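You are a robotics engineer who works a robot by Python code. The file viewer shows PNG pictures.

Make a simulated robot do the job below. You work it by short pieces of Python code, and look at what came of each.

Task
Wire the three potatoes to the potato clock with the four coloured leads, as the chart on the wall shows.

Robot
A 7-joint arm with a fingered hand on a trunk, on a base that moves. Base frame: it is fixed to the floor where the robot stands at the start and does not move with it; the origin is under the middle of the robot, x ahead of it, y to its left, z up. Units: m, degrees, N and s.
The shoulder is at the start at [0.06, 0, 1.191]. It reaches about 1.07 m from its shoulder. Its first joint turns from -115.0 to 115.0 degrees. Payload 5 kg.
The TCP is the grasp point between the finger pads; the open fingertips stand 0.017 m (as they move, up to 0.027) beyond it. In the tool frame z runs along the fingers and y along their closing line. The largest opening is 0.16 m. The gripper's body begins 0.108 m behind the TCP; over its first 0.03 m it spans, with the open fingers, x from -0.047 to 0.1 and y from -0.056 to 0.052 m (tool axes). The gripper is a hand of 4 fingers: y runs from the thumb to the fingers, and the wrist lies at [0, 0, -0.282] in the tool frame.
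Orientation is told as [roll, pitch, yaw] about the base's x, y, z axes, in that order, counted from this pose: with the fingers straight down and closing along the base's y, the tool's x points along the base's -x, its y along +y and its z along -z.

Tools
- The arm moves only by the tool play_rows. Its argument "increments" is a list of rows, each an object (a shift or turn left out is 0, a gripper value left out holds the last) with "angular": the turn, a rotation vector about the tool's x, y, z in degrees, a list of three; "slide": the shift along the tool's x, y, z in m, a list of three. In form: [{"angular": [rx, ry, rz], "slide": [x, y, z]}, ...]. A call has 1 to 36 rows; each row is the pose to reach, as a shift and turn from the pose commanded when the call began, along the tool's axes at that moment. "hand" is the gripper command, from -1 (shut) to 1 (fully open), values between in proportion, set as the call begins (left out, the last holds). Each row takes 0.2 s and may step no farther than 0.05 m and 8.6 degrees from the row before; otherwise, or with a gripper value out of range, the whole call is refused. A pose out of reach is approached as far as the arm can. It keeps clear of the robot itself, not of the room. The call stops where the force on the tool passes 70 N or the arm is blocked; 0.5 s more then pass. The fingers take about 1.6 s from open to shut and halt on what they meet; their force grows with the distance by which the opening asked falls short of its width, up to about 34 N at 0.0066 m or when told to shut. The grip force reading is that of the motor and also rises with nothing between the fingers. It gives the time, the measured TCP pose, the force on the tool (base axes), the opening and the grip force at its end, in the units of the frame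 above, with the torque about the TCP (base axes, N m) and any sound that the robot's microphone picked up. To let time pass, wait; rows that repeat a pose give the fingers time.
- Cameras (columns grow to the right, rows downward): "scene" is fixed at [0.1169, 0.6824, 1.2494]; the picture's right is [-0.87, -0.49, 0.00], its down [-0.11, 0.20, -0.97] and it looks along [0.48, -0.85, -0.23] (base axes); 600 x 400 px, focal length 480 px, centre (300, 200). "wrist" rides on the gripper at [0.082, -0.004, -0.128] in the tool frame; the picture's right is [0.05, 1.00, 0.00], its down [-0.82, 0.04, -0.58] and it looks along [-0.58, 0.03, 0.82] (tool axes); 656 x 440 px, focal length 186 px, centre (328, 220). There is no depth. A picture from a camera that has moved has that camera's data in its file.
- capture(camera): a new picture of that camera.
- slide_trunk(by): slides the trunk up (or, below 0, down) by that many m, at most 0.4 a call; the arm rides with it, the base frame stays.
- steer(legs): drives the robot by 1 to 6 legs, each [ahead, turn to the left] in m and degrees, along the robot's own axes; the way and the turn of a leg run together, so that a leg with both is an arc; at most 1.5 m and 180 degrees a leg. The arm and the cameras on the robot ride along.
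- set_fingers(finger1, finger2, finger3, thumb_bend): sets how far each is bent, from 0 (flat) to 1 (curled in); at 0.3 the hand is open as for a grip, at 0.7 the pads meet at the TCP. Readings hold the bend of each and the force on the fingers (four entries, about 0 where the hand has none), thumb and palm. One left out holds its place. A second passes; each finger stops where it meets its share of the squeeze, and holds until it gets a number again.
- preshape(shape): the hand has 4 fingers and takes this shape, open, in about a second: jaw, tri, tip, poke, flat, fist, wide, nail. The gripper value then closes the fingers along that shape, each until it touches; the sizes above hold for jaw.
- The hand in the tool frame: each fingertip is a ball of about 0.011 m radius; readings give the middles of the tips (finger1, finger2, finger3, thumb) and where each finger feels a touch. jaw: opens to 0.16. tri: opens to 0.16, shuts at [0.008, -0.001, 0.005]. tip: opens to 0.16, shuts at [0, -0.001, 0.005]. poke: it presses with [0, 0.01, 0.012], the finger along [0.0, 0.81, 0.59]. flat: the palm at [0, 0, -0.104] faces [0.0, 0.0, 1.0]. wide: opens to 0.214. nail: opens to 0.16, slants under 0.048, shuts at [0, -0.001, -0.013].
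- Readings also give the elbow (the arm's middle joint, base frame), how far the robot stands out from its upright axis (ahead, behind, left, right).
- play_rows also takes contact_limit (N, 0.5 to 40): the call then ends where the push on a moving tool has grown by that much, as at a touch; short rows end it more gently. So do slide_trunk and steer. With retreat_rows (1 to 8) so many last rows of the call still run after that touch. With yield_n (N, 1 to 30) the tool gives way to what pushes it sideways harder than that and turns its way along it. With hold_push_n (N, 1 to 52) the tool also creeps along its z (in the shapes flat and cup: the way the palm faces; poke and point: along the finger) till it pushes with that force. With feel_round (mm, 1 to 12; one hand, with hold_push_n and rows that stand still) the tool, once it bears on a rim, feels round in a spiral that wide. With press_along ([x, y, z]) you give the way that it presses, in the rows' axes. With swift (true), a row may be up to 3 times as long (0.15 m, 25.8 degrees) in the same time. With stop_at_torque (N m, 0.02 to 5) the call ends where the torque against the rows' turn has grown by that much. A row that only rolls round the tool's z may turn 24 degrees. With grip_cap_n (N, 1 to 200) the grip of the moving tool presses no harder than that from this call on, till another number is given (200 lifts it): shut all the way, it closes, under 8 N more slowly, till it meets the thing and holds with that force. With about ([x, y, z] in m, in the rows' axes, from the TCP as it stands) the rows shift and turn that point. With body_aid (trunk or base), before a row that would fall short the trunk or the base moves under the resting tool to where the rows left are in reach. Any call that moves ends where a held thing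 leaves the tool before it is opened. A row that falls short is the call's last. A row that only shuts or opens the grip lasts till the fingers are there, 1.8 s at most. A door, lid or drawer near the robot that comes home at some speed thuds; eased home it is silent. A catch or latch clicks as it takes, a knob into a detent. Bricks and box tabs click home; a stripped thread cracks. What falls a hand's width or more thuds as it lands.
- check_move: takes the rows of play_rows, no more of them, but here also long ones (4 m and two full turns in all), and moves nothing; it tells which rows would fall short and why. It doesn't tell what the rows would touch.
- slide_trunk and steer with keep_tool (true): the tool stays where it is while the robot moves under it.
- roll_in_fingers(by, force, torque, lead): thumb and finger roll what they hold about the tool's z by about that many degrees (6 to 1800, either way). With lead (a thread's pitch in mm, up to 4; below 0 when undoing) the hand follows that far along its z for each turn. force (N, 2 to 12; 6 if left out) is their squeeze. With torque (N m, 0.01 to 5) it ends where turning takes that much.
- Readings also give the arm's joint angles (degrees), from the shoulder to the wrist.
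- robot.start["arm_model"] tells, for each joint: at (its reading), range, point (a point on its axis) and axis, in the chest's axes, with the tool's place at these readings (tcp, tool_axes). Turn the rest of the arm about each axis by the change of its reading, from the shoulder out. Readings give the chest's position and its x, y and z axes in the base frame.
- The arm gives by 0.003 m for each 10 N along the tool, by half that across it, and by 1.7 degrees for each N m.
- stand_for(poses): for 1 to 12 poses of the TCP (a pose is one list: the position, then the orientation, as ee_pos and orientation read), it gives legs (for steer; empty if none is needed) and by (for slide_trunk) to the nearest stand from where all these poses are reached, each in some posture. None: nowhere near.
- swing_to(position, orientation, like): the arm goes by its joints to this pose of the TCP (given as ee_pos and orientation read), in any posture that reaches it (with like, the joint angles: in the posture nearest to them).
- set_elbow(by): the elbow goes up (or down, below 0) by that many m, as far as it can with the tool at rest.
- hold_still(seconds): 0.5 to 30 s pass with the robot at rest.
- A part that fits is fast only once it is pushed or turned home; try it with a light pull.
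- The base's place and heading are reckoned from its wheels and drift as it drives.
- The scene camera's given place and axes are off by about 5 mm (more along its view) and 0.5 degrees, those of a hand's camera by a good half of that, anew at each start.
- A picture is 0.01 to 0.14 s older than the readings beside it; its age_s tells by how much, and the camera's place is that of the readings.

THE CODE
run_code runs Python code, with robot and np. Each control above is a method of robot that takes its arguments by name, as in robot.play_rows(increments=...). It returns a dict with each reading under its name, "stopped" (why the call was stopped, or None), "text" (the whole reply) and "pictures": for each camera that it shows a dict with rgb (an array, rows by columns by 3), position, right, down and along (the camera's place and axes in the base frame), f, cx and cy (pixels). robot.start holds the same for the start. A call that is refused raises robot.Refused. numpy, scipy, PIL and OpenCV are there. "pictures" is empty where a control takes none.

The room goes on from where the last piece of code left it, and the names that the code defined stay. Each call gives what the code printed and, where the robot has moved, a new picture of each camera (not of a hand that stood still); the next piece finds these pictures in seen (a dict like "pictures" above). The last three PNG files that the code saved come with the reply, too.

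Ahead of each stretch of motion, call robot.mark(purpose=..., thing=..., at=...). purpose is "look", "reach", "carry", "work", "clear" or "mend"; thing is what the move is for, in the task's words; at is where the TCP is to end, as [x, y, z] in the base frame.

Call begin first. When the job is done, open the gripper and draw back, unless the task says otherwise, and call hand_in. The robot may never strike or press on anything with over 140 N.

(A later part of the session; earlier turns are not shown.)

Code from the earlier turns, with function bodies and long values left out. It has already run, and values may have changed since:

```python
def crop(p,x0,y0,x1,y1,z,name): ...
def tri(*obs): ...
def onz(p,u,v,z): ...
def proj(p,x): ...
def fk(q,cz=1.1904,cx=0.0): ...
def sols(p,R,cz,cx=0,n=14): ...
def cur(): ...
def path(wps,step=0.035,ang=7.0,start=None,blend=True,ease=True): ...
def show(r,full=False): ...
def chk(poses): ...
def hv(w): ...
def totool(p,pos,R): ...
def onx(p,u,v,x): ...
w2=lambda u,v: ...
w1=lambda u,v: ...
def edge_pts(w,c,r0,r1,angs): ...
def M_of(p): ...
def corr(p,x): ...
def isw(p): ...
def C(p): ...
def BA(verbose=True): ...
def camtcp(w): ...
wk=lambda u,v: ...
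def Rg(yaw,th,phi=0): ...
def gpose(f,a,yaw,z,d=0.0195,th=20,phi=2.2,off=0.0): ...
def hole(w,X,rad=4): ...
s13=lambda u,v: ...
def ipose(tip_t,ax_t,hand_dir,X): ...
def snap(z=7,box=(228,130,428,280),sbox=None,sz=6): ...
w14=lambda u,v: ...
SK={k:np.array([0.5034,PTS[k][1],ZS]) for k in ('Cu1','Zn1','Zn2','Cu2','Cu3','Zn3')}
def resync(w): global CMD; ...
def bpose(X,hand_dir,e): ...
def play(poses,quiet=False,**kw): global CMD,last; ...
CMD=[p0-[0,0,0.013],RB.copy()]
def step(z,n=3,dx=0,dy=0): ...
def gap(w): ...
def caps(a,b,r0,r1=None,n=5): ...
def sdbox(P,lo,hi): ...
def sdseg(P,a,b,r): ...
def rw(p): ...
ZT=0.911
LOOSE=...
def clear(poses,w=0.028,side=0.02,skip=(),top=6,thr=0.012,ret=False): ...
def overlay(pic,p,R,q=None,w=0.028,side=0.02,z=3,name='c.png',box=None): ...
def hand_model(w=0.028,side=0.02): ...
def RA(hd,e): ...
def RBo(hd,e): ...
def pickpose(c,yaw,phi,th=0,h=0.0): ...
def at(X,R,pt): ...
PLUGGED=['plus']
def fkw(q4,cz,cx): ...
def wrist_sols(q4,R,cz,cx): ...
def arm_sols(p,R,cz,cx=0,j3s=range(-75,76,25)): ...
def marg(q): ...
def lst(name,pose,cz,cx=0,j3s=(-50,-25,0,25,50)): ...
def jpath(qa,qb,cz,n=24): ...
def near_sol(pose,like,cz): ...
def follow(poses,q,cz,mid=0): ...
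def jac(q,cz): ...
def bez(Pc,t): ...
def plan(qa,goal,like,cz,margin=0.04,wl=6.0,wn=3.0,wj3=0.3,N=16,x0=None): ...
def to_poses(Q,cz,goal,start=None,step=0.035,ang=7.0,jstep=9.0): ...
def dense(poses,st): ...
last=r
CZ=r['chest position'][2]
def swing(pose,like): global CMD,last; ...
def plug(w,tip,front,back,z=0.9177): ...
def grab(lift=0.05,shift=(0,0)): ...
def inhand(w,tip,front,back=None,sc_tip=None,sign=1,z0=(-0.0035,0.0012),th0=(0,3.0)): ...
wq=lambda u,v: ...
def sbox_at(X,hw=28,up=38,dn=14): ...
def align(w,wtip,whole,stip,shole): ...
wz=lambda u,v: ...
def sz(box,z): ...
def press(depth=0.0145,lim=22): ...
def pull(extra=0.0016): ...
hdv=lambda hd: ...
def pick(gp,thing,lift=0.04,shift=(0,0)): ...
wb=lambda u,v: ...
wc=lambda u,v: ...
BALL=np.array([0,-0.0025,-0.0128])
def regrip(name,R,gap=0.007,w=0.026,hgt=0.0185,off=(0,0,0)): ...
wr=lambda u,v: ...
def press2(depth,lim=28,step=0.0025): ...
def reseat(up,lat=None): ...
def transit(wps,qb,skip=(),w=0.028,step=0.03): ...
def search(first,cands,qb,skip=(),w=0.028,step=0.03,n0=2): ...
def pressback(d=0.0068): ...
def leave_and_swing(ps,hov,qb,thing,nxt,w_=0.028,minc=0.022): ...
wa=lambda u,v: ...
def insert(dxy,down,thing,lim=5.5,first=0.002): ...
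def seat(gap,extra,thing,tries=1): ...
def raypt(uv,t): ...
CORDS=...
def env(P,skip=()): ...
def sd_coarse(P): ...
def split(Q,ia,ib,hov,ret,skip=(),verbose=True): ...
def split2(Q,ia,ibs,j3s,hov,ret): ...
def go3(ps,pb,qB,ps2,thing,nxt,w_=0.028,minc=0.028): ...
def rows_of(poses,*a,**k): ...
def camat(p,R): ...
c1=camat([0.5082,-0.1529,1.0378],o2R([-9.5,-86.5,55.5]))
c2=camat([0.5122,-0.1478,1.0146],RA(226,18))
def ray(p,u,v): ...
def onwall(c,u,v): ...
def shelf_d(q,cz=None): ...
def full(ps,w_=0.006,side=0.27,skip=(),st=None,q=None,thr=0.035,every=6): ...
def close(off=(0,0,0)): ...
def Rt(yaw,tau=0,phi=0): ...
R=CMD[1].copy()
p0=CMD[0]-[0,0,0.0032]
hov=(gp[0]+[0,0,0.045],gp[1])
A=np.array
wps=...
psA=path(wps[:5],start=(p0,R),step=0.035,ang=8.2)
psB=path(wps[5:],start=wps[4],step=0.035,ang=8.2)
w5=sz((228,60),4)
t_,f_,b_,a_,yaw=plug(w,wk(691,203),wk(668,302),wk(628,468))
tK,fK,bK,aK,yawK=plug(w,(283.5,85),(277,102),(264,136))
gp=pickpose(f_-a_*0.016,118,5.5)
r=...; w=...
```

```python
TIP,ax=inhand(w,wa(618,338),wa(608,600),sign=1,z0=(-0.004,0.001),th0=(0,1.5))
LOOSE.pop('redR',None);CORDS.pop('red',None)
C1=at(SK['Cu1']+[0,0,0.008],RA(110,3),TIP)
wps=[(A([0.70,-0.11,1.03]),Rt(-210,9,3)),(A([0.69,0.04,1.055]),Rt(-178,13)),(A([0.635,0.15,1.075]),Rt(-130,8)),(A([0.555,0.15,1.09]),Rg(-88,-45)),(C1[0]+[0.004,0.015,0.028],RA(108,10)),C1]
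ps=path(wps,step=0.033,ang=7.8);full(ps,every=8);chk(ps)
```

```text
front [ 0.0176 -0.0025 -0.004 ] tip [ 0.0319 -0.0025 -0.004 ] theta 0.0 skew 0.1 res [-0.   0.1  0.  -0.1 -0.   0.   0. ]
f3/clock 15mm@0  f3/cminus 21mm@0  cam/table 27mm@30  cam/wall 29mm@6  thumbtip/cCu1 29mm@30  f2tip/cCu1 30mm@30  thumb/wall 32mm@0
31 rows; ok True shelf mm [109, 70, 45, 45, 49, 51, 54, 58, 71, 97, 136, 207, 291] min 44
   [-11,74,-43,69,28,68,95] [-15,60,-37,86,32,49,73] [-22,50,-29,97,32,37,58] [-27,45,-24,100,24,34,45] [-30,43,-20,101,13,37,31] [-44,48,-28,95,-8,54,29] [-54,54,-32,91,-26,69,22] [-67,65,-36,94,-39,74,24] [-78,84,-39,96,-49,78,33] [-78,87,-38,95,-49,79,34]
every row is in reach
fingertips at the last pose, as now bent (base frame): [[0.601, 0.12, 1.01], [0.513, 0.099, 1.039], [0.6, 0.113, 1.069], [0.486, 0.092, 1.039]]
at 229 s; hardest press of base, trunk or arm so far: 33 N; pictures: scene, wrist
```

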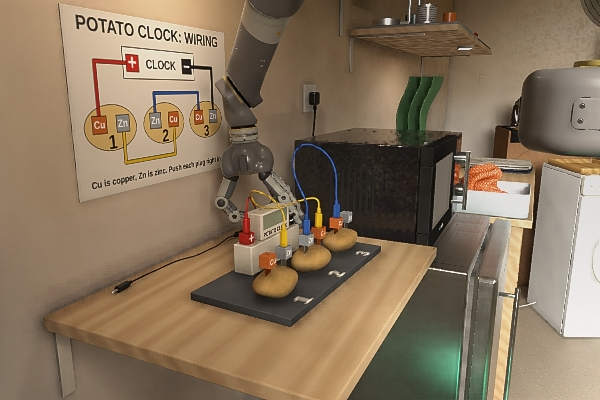

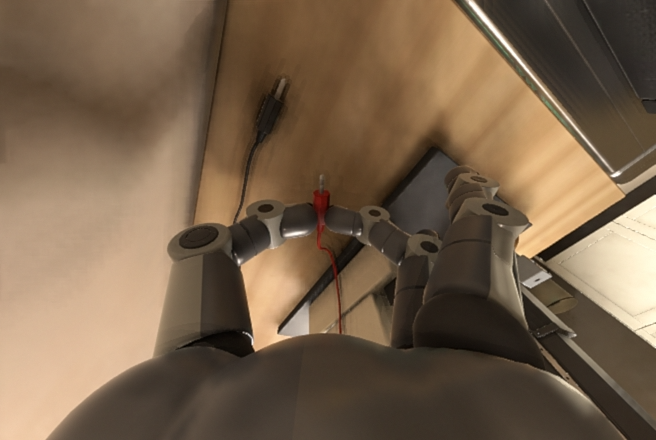

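```python
c3=camat([0.5088,-0.0719,1.0156],RA(228,18));c4=camat([0.510,-0.0712,1.0367],RA(228,18))
print('base',onz(c2,598,156,0.911),onz(c3,590,151,0.911),onz(c4,597,145,0.911))
print('head',tri((c2,567,233),(c3,560,229),(c4,561,224),(c1,575,192)))
print('blue thing',onz(c4,610,131,0.92),onz(c2,606,149,0.92))
qe=follow(dense(ps,tuple(CMD)),np.array(last['joint angles']),CZ)[-1][0];print(fk(qe,CZ)[2].round(3))
```

```text
base [0.1908 0.8747 0.911 ] [0.2174 0.7331 0.911 ] [0.1982 0.7918 0.911 ]
head (array([0.271 , 0.453 , 1.1035]), [0.0091, 0.0089, 0.0036, 0.0014])
blue thing [0.2698 0.4344 0.92  ] [0.2626 0.4759 0.92  ]
[[0.06  0.    1.27 ]
 [0.06  0.    1.37 ]
 [0.084 0.113 1.377]
 [0.165 0.374 1.363]
 [0.251 0.392 1.264]
 [0.411 0.349 1.054]
 [0.435 0.284 1.051]]
at 229 s; hardest press of base, trunk or arm so far: 33 N; pictures: none, as the robot has not moved
```

```python
robot.mark(purpose='carry',thing='red lead, loose plug to Cu1',at=[float(v) for v in C1[0]])
r=play(ps)
sb=sbox_at(SK['Cu1'])
w,sc=snap(14,box=(278,140,378,230),sbox=sb,sz=16)
```

```text
stopped: None
clock 235.8; ee_pos [0.507, 0.085, 1.038]; orientation [9.3, -87.0, -79.2]; wrist_force [-0.4, -0.4, -0.6]; moment [0.01, -0.02, 0.02]; gripper_width 0.002; grasp_force 19.8; bend [0.27, 0.74, 0.27, 0.59]; finger forces [0.0, 17.9, 0.0, 0.0, 17.9, 0.1]; fingertips [[0.0294, 0.0941, 0.0036], [0.0, 0.0103, -0.0117], [-0.0296, 0.0949, 0.0051], [-0.0001, -0.0171, -0.0142]]; joint angles [-78.4, 87.2, -38.8, 94.2, -48.5, 78.4, 34.3]
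   touch [None, [-0.0008, 0.0027, -0.0035], None, [-0.0004, -0.0081, -0.0049]]
   joints allow a turn about the tool's z of [110.0, -210.0]
   hardest press of base, trunk or arm so far 33 N
   stops so far 1
wrist box (278, 140, 378, 230) 14 scene box (239, 215, 295, 267) 16 camtcp [0.5078 0.0856 1.0385] cmd [0.5077 0.085  1.0397]
at 236 s; hardest press of base, trunk or arm so far: 33 N; pictures: scene, wrist, a.png, b.png
```

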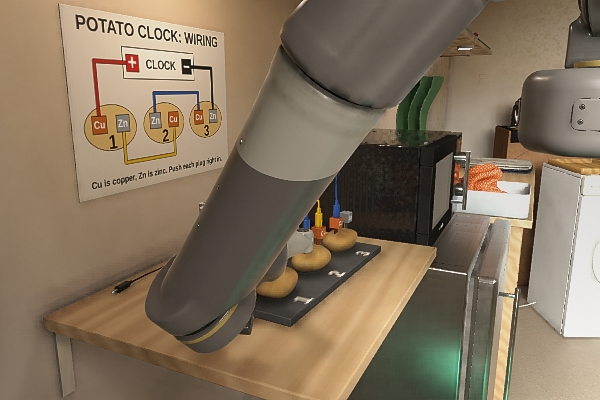

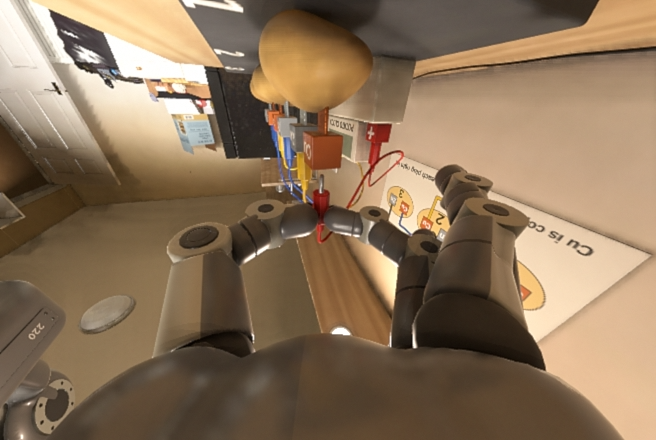

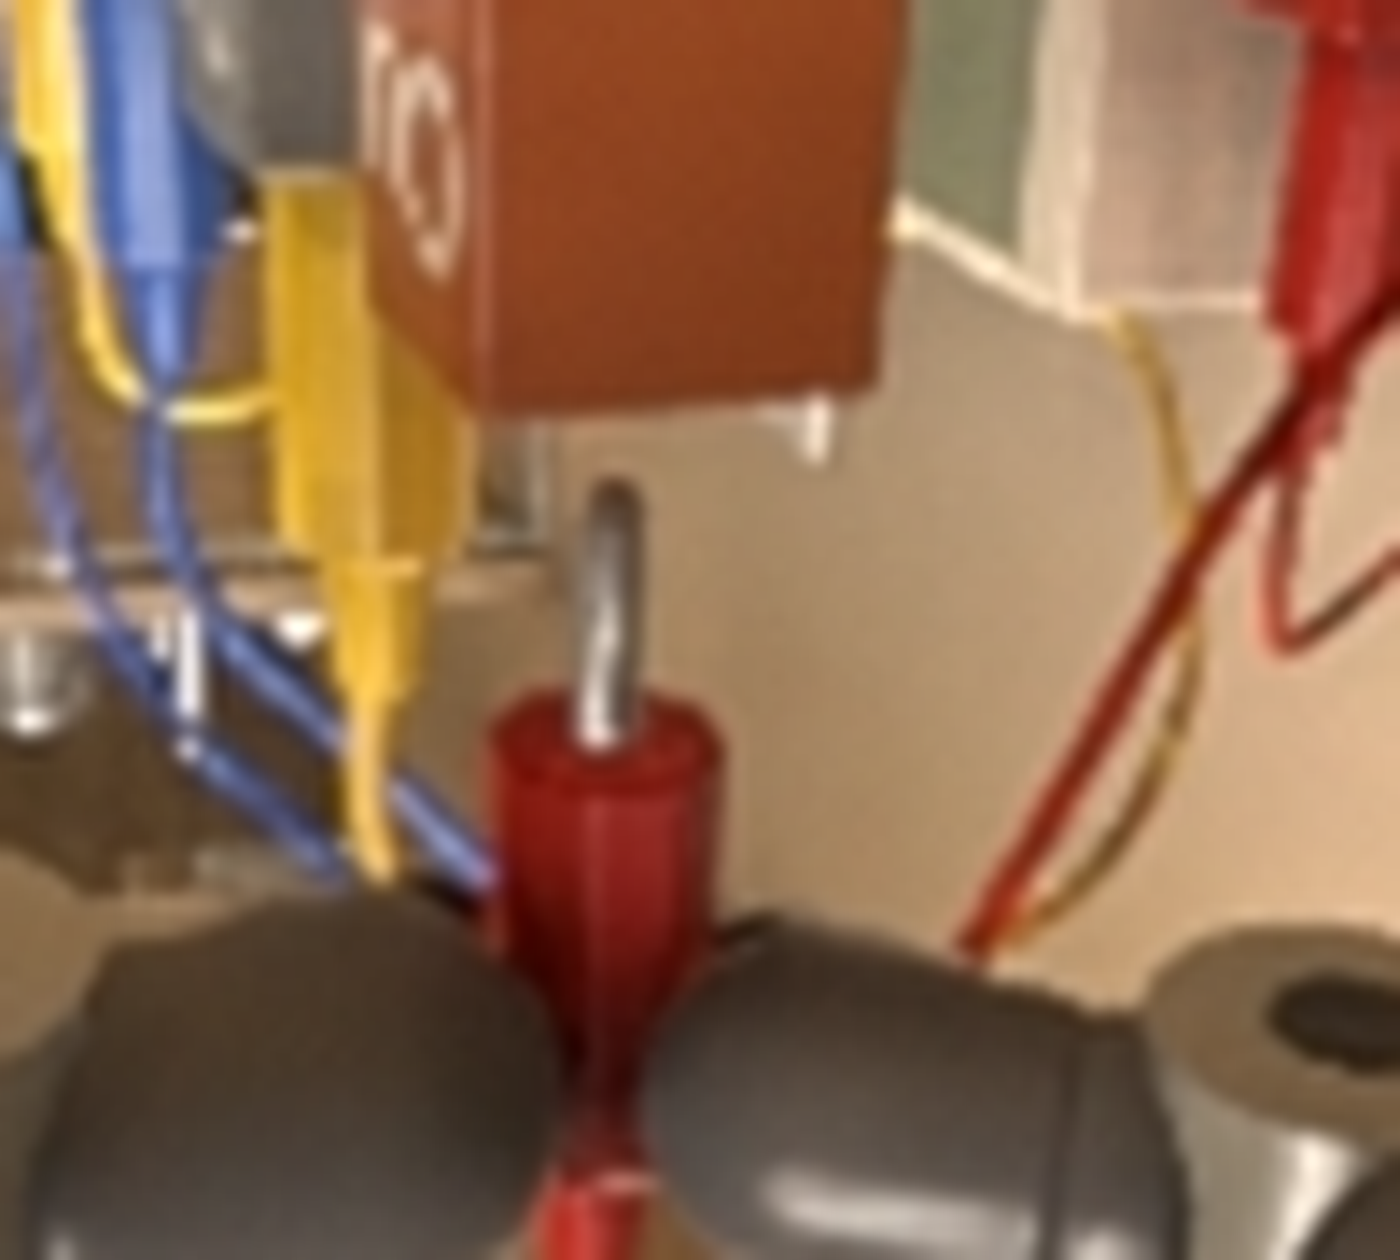

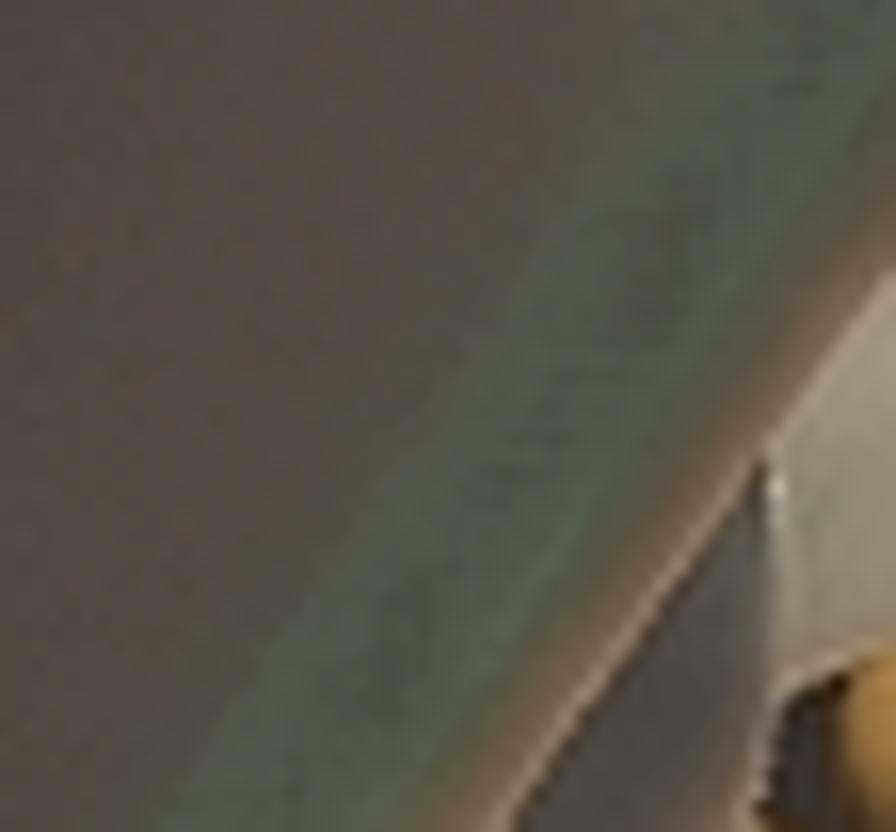

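```python
crop(w,290,115,360,185,18,'a.png')
for s_ in(0.022,):
    for dx,dy in((-1,-1),(-1,1),(1,1)):
        print([((proj(C(w),SK['Cu1']+[dx*s_/2,dy*s_/2,z_])-[290,115])*18).round().tolist() for z_ in(0,-0.022)])
print('hole',(proj(C(w),SK['Cu1'])-[278,140])*14)
T_,a_=inhand(w,wz(615,480),wz(607,740),sign=1,z0=(-0.004,0.001),th0=(0,1.5));print(w['tcp'][0]+w['tcp'][1]@T_, w['ee'][0]+w['ee'][1]@T_)
```

```text
[[211.0, 819.0], [191.0, 189.0]]
[[367.0, 989.0], [362.0, 272.0]]
[[958.0, 949.0], [1018.0, 273.0]]
hole [610.6473 335.5271]
front [ 0.0175 -0.0026 -0.004 ] tip [ 0.0318 -0.0026 -0.004 ] theta -0.0 skew -0.2 res [ 0.  -0.  -0.   0.   0.  -0.  -0.1]
[0.5036 0.0901 1.0069] [0.5029 0.0895 1.0064]
at 236 s; hardest press of base, trunk or arm so far: 33 N; pictures: a.png
```

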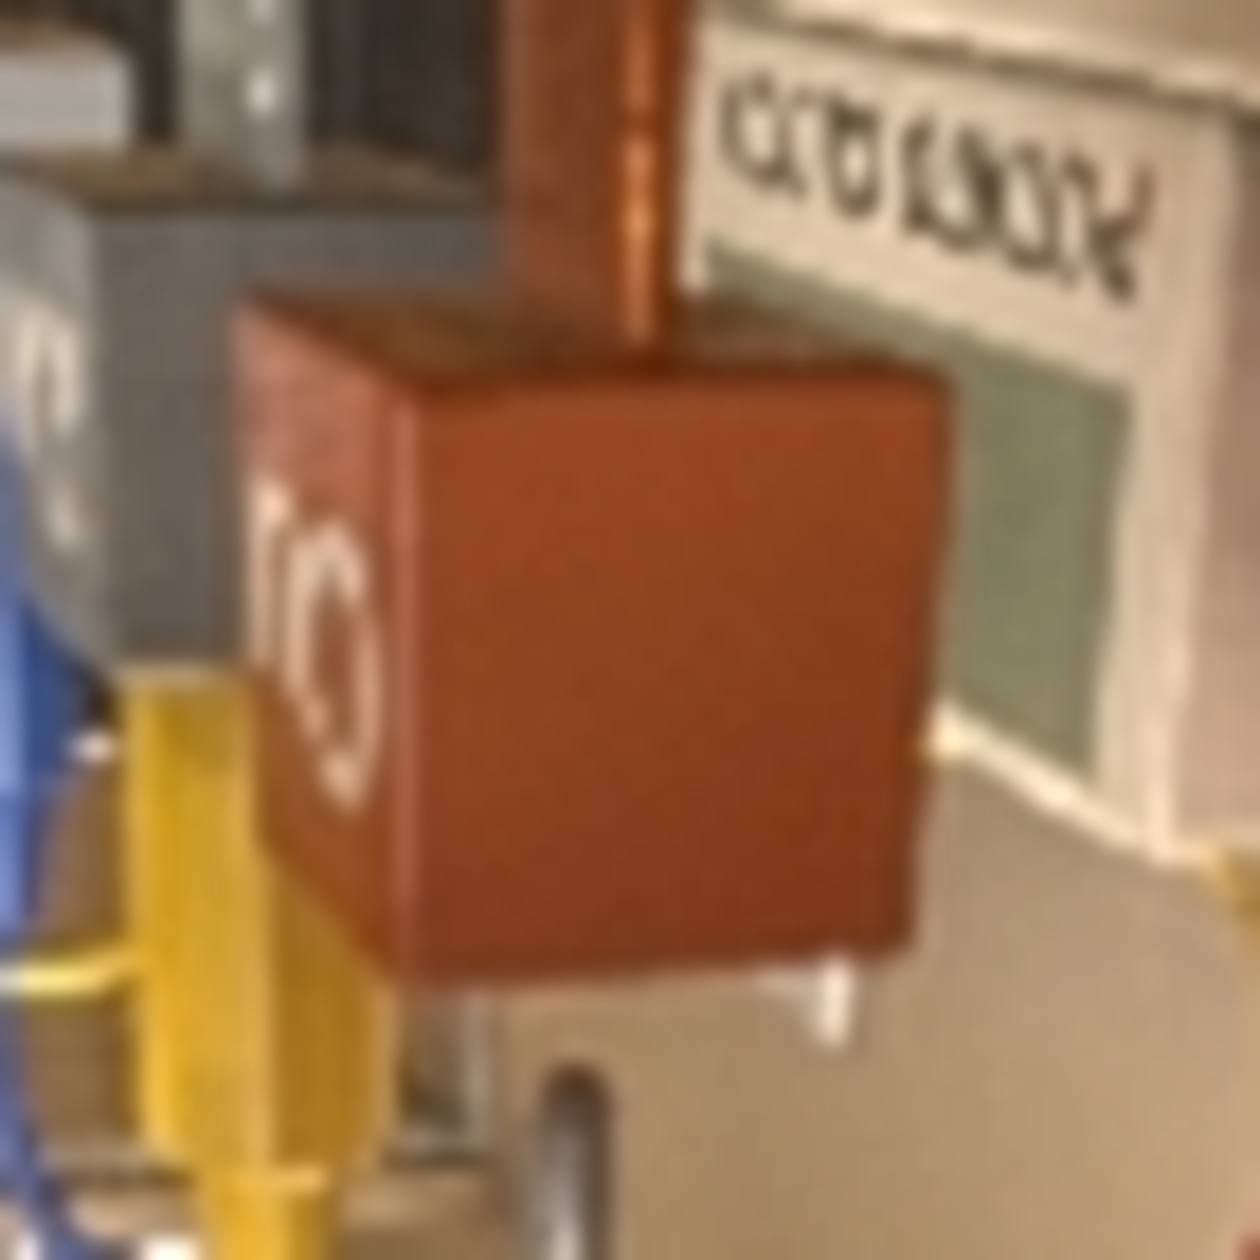

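```python
r=insert((0.0,-0.0003),0.0138,'red lead plug into Cu1',lim=5)
w,sc=snap(14,box=(278,140,378,230),sbox=sb,sz=4)
```

```text
stopped: None
clock 237.3; ee_pos [0.5072, 0.0844, 1.0258]; orientation [7.9, -86.8, -77.9]; wrist_force [0.1, -0.2, 2.7]; moment [-0.01, -0.02, -0.03]; gripper_width 0.002; grasp_force 20.7; bend [0.27, 0.74, 0.27, 0.59]; finger forces [0.1, 18.6, 0.0, 0.1, 17.8, 0.1]; fingertips [[0.0294, 0.0941, 0.0036], [0.0, 0.0103, -0.0117], [-0.0296, 0.0949, 0.0051], [0.0009, -0.0163, -0.0143]]; joint angles [-77.9, 88.5, -38.2, 92.9, -48.1, 78.5, 34.7]
   touch [None, [-0.0003, 0.0027, -0.0045], None, [-0.0013, -0.0076, -0.0048]]
   joints allow a turn about the tool's z of [100.0, -210.0]
   hardest press of base, trunk or arm so far 33 N
   stops so far 1
wrist box (278, 140, 378, 230) 14 scene box (239, 215, 295, 267) 4 camtcp [0.5082 0.0846 1.0261] cmd [0.5077 0.0847 1.0259]
at 237 s; hardest press of base, trunk or arm so far: 33 N; pictures: scene, wrist, a.png, b.png
```

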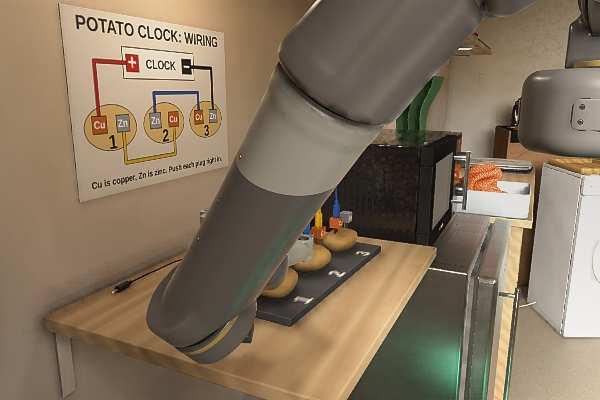

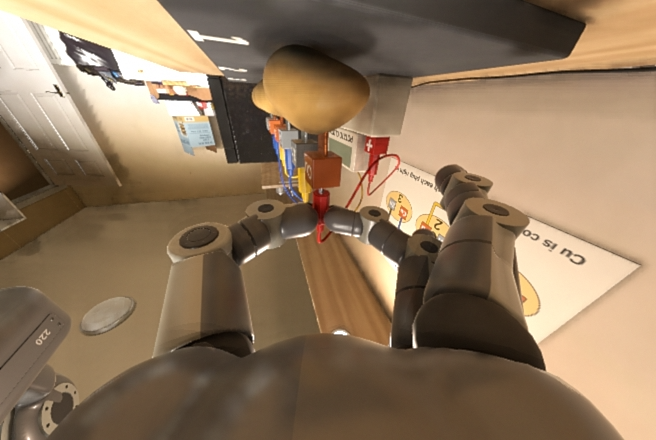

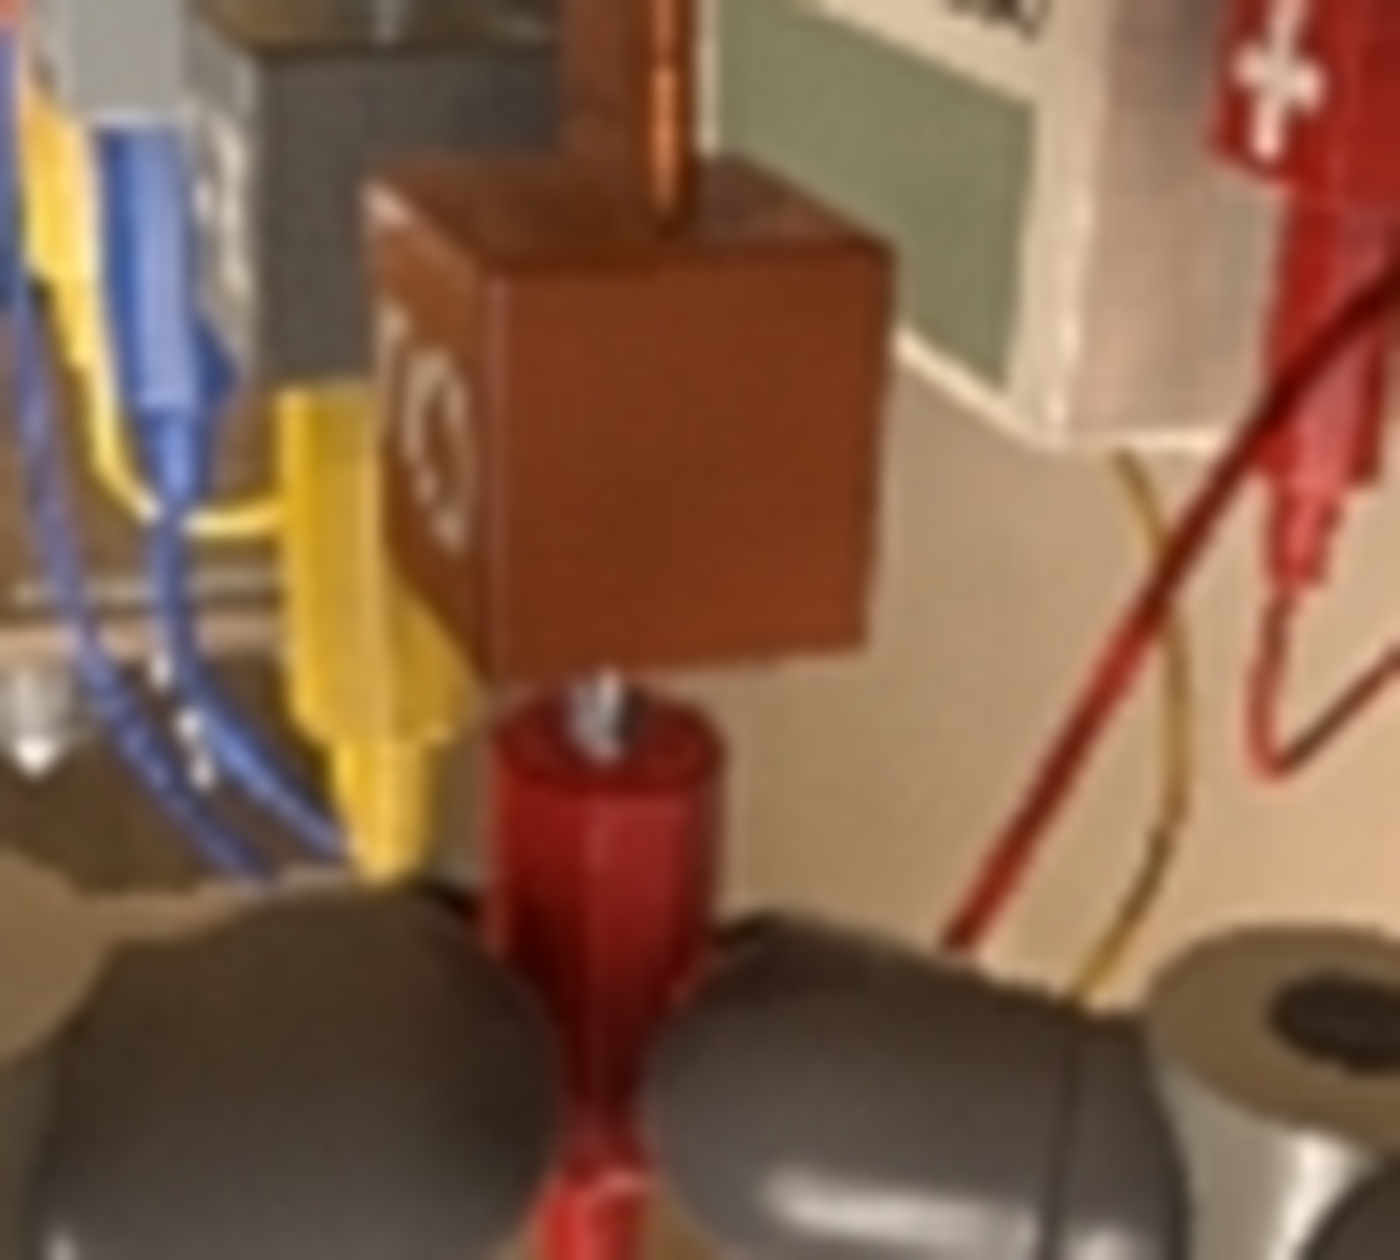

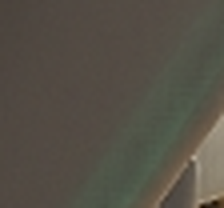

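```python
r=play([(CMD[0]-[0,0,0.0028],CMD[1])],quiet=True);print(r['wrist_force'],r['gripper_width'],r['ee_pos'])
Rn=RA(110,18);off=np.array([-0.0004,-0.0002,0.0005])
robot.mark(purpose='reach',thing='red lead plug in Cu1',at=[float(v) for v in at(SK['Cu1']+off+[0,0,0.0253],Rn,BALL)[0]])
pB,RB=regrip('Cu1',Rn,gap=0.0068,off=off)
w,sc=snap(10,box=(258,140,398,250),sbox=sb,sz=4)
```

```text
[-0.1, 1.3, 7.8] 0.002 [0.5077, 0.0855, 1.0243]
stopped: None
clock 239.4; ee_pos [0.5091, 0.0789, 1.0212]; orientation [1.7, -71.9, -71.4]; wrist_force [1.2, -0.3, 0.6]; moment [0.04, -0.04, -0.02]; gripper_width 0.026; grasp_force 0.1; bend [0.03, 0.69, 0.01, 0.54]; finger forces [0.0, 0.0, 0.0, 0.1, 0.1, 0.1]; fingertips [[0.0301, 0.1223, -0.0118], [0.0001, 0.0234, -0.0117], [-0.0293, 0.1238, -0.0142], [-0.0006, -0.0262, -0.0149]]; joint angles [-74.9, 77.3, -36.4, 101.9, -44.2, 62.7, 39.1]
   joints allow a turn about the tool's z of [160.0, -220.0]
   hardest press of base, trunk or arm so far 33 N
   stops so far 1
wrist box (258, 140, 398, 250) 10 scene box (239, 215, 295, 267) 4 camtcp [0.5089 0.0785 1.022 ] cmd [0.5095 0.0787 1.0218]
at 239 s; hardest press of base, trunk or arm so far: 33 N; pictures: scene, wrist, a.png, b.png
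```

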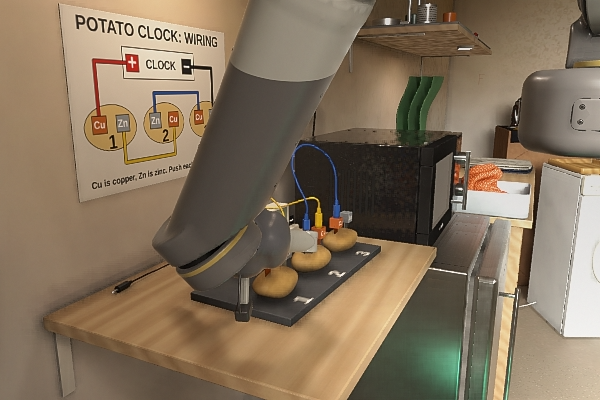

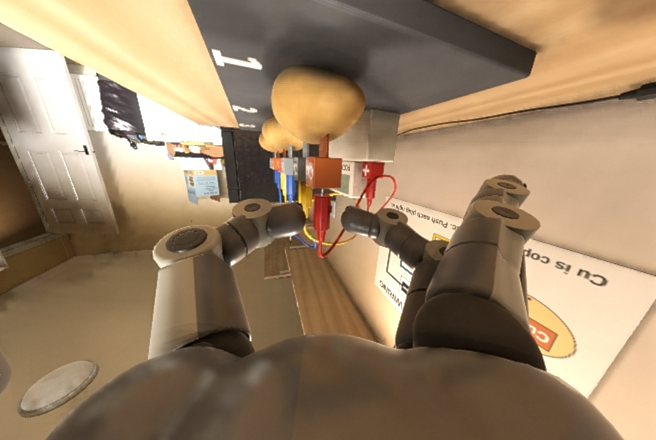

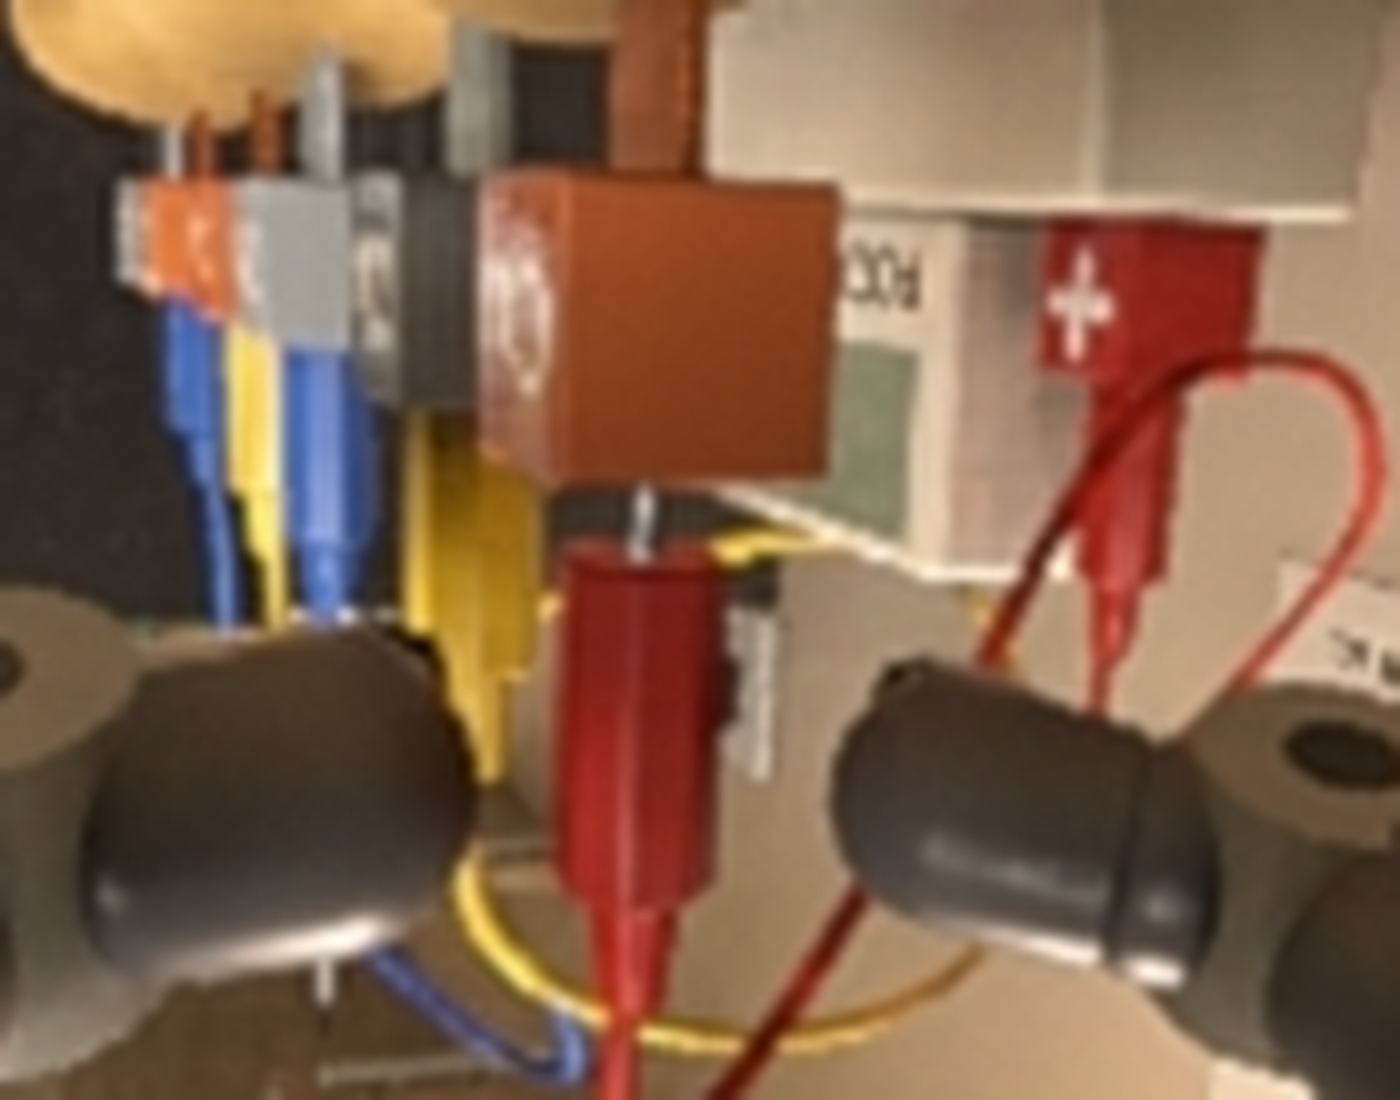

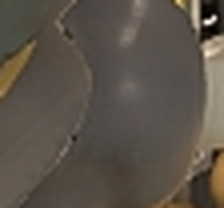

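```python
robot.mark(purpose='work',thing='red lead plug into Cu1',at=[float(v) for v in CMD[0]-[0,0,0.0065]])
r=close()
if r['gripper_width']>0.005: print(seat(0.0066,0.0017,'red lead plug into Cu1'))
w,sc=snap(10,box=(258,140,398,250),sbox=sb,sz=4)
```

```text
close None [-0.7, -0.2, -0.2] 0.0063 [0.0, 28.9, 0.1, 0.0, 28.9, 0.0] [None, [0.0, 0.0049, -0.0119], None, [0.0009, -0.0077, -0.0138]]
press None [-0.5, -0.1, 20.1] snap [0.5096, 0.0792, 1.0128] 0.0066 [None, [0.0, 0.0045, -0.0135], None, [0.0005, -0.0087, -0.0141]]
pull None [-1.39, -0.92, -0.53] [-0.6, -0.4, -1.4] None [0.51, 0.0811, 1.0154]
lift None [-0.6, -0.6, 0.2] pop [0.5092, 0.0802, 1.033]
press None [-0.5, -0.6, 19.2] snap [0.5092, 0.0798, 1.0129] 0.0063 [None, [0.0004, 0.0045, -0.0119], None, [0.0, -0.0077, -0.0139]]
pull None [1.09, 1.75, -1.68] [1.6, 2.6, -2.6] None [0.508, 0.0777, 1.0142]
dud
wrist box (258, 140, 398, 250) 10 scene box (239, 215, 295, 267) 4 camtcp [0.5092 0.079  1.0153] cmd [0.5091 0.0785 1.0164]
at 249 s; hardest press of base, trunk or arm so far: 33 N; pictures: scene, wrist, a.png, b.png
```

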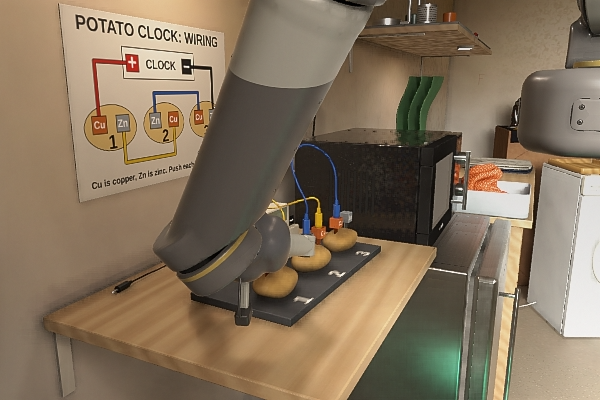

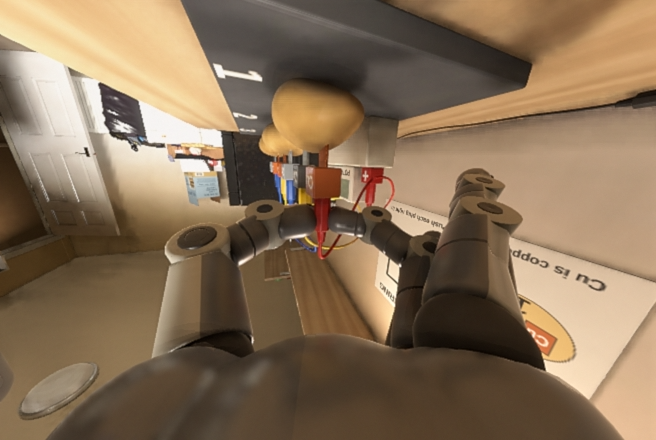

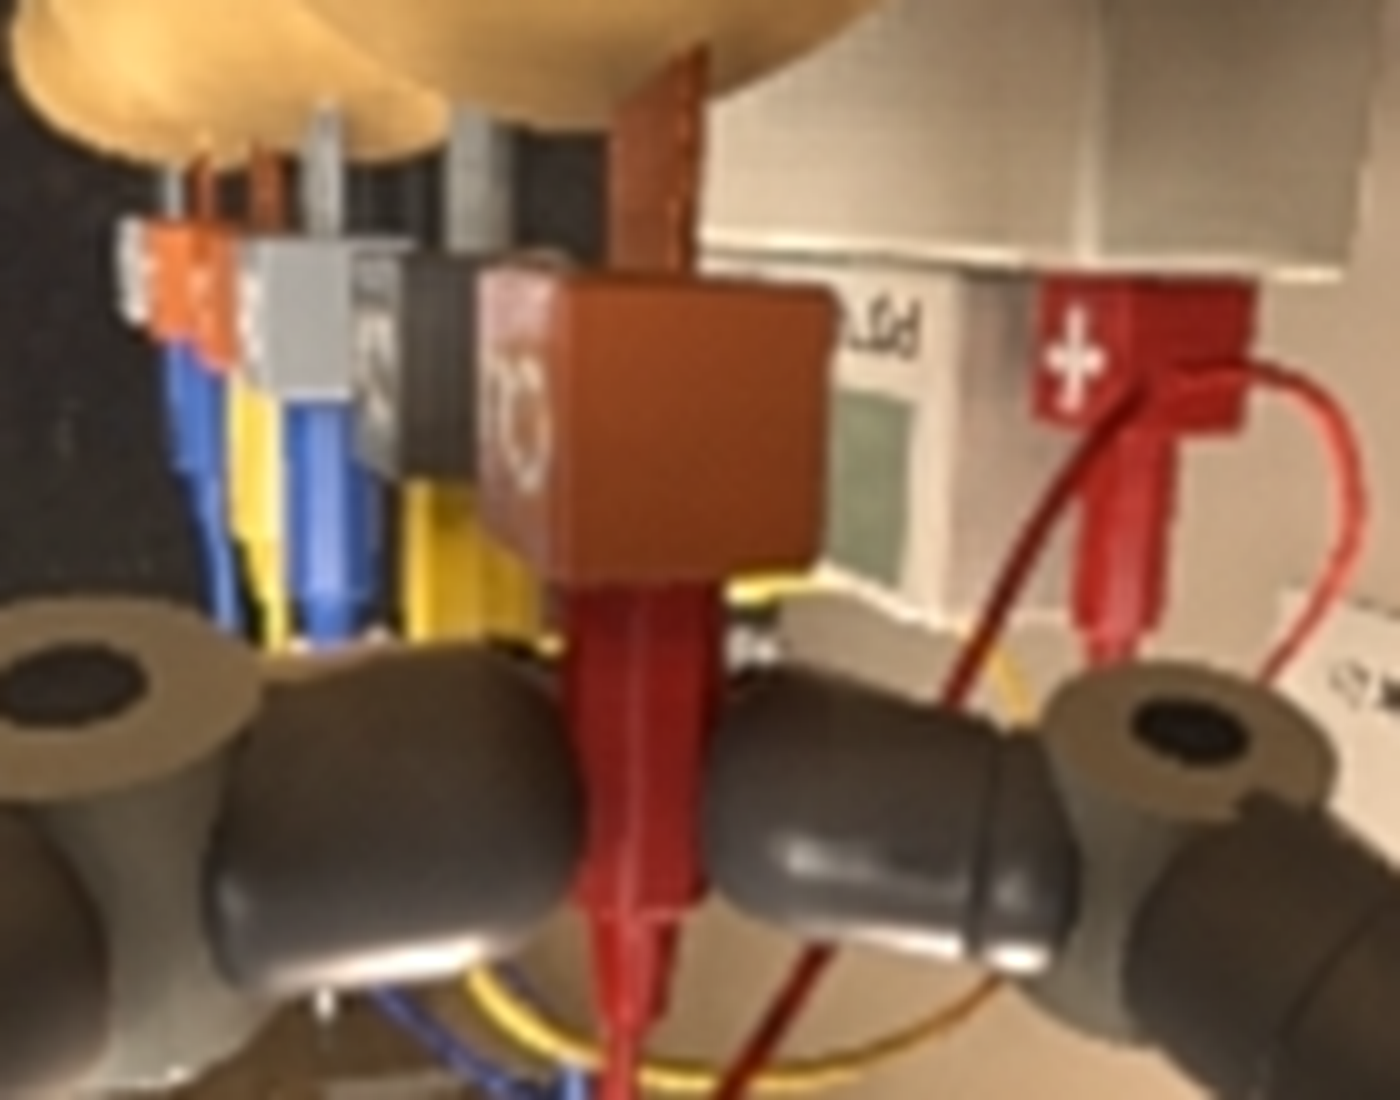

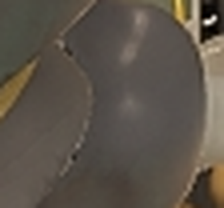

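```python
P=(CMD[0]+[0,0,0.0015],CMD[1].copy());r=play([P]*4,quiet=True);print(r.get('mean force'),r['wrist_force'],r.get('heard'),r['ee_pos'])
w,sc=snap(10,box=(258,140,398,250),sbox=sb,sz=4)
```

```text
[1.83, 1.33, -7.04] [1.7, 2.0, -6.7] None [0.5083, 0.0791, 1.0142]
wrist box (258, 140, 398, 250) 10 scene box (239, 215, 295, 267) 4 camtcp [0.5098 0.0787 1.0156] cmd [0.5091 0.0785 1.0179]
at 250 s; hardest press of base, trunk or arm so far: 33 N; pictures: scene, wrist, a.png, b.png
```

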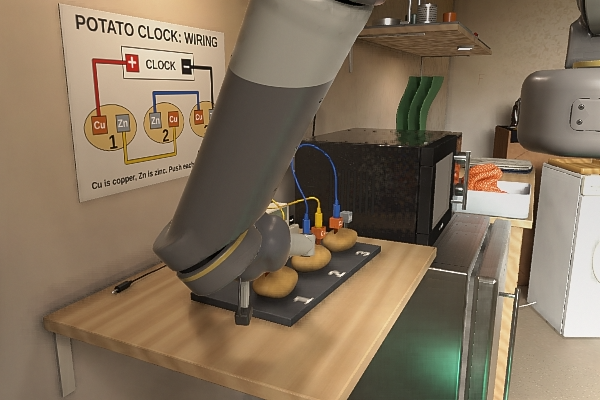

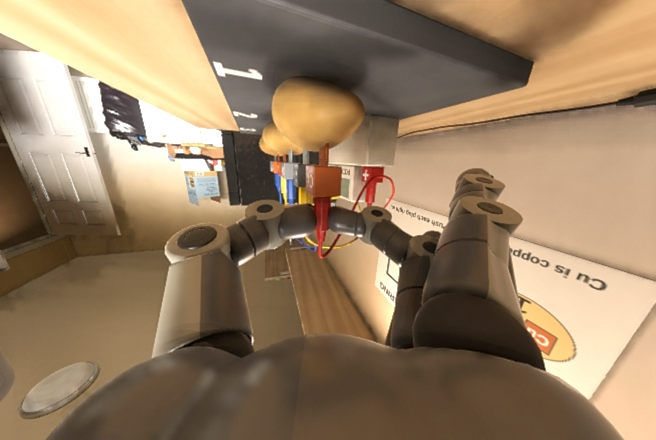

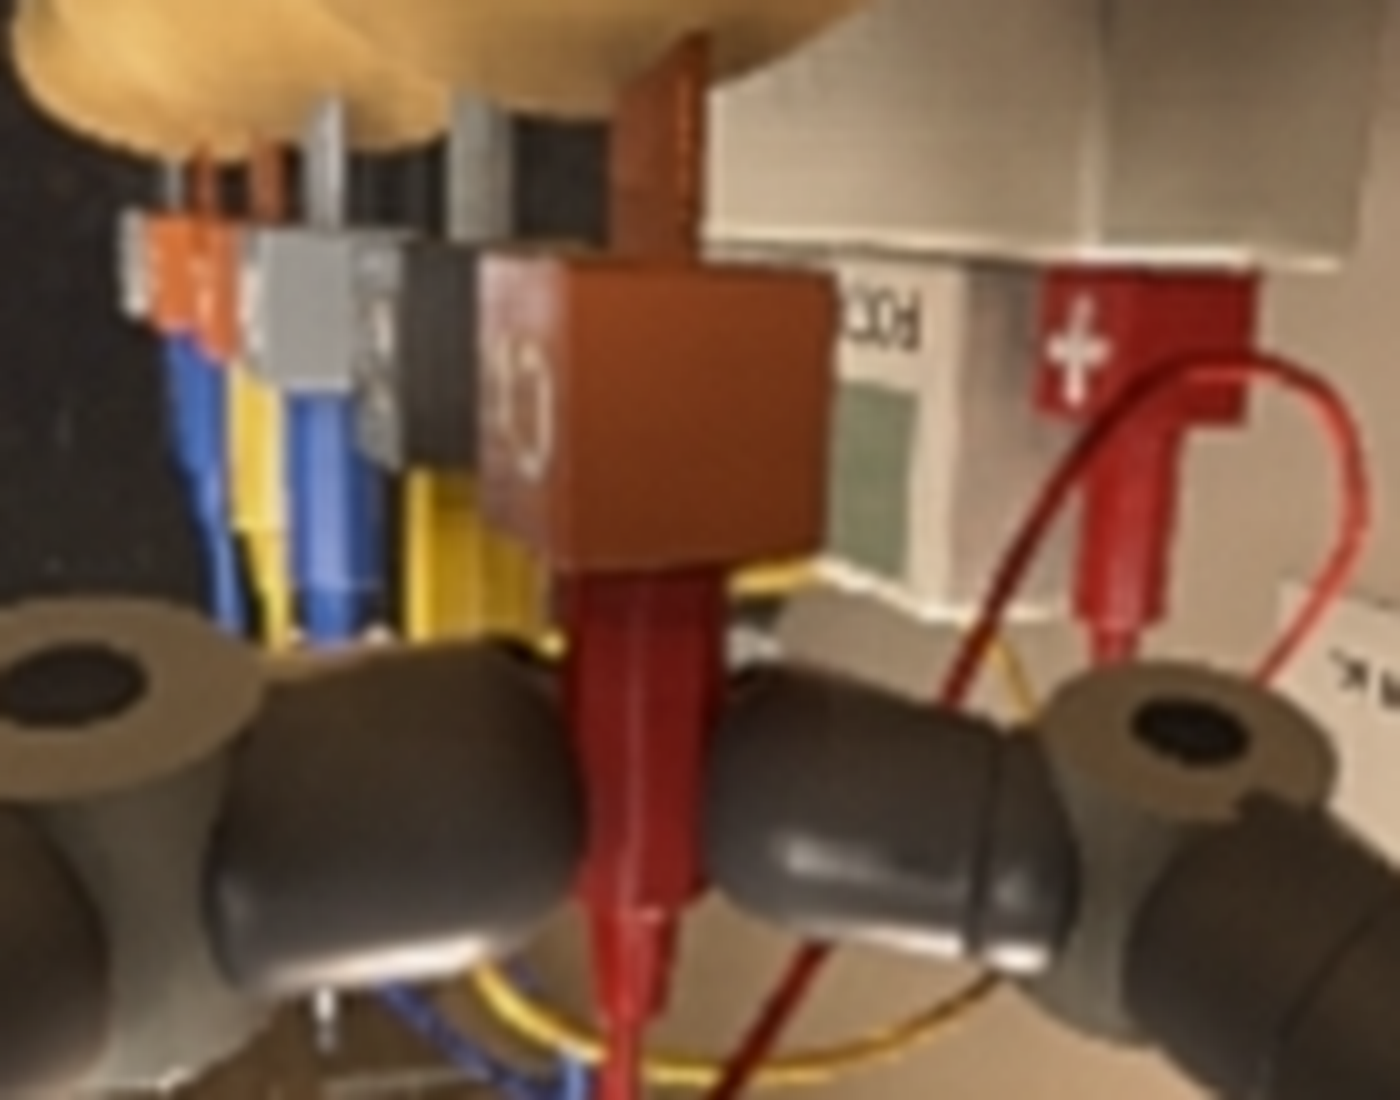

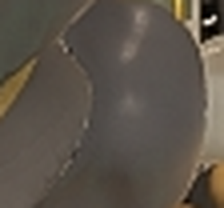

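```python
PLUGGED.append('Cu1')
CORDS['red']=np.array([[0.503,0.0895,1.04],[0.51,0.085,1.06],[0.55,0.075,1.04],[0.59,0.07,1.0],[0.62,0.05,1.0],[0.625,0.03,1.04],[0.605,0.015,1.06],[0.5984,0.0113,1.04]])
LOOSE['blkL']=(A([0.7517,0.1817,0.9177]),A([0.762,0.131,0.9177]))
qn=np.array(last['joint angles']);R=CMD[1].copy();p0=CMD[0]-[0,0,0.003]
RK=Rg(-86.6,0)
wps=[(p0+hdv(110)*0.038+[0,0,0.014],R),(A([0.53,0.175,1.055]),Rg(-78,-42)),(A([0.60,0.185,1.02]),Rg(-85,-10)),(A([0.638,0.172,0.975]),RK)]
ps=path(wps,start=(p0,R),step=0.03)
full(ps,w_=0.028,side=0.02,st=(p0,R));full(ps[2:],w_=0.028,side=0.02,st=ps[1],q=follow(dense(ps[:2],(p0,R)),qn,CZ)[-1][0],every=1)
```

```text
thumbtip/pCu1 11mm@0  f2tip/pCu1 12mm@0  f2tip/cCu1 17mm@0  thumbtip/red 18mm@0  thumbtip/cCu1 19mm@0  f3/wall 19mm@13  f1/wall 19mm@13
14 rows; ok True shelf mm [315, 312, 291, 268, 245, 223, 201, 181, 162, 145, 128, 113, 99, 87, 76, 67, 63] min 63
   [-75,77,-36,101,-44,65,38] [-74,70,-35,100,-42,66,33] [-68,62,-32,99,-38,63,29] [-61,56,-29,98,-32,60,24] [-52,52,-24,97,-25,54,20] [-40,50,-17,96,-18,48,13] [-27,52,-9,92,-9,44,4] [-19,56,-4,89,-6,41,-1]
f3/wall 19mm@11  f1/wall 19mm@11
12 rows; ok True shelf mm [299, 275, 251, 228, 206, 184, 165, 147, 131, 115, 100, 88, 76, 67, 63] min 63
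   [-75,73,-35,100,-43,67,35] [-19,56,-4,89,-6,41,-1]
at 250 s; hardest press of base, trunk or arm so far: 33 N; pictures: none, as the robot has not moved
```

```python
robot.mark(purpose='work',thing='red lead plug into Cu1',at=[float(v) for v in p0])
pressback(0.0075)
robot.mark(purpose='clear',thing='red lead plug in Cu1',at=[float(v) for v in ps[2][0]])
r=play([(p0,R)]*2+ps,hand=hv(0.028))
w,sc=snap(5,box=(330,100,560,320),sbox=(90,140,330,330),sz=5)
```

```text
press back None [0.0, 0.3, 10.7] None
stopped: None
clock 254.3; ee_pos [0.6381, 0.1745, 0.9765]; orientation [0.4, 0.1, -86.4]; wrist_force [0.4, -0.2, -0.1]; moment [-0.01, -0.02, 0.01]; gripper_width 0.0282; grasp_force 0.0; bend [0.02, 0.68, 0.01, 0.53]; finger forces [0.1, 0.1, 0.0, 0.0, 0.0, 0.0]; fingertips [[0.0303, 0.1232, -0.013], [-0.0004, 0.0251, -0.0121], [-0.03, 0.1249, -0.0135], [0.0, -0.0272, -0.0147]]; joint angles [-19.1, 55.8, -3.0, 89.0, -6.1, 40.5, -0.3]
   joints allow a turn about the tool's z of [230.0, -200.0]
   hardest press of base, trunk or arm so far 33 N
   stops so far 1
wrist box (330, 100, 560, 320) 5 scene box (90, 140, 330, 330) 5 camtcp [0.6379 0.1744 0.9778] cmd [0.638 0.172 0.975]
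at 254 s; hardest press of base, trunk or arm so far: 33 N; pictures: scene, wrist, a.png, b.png
```

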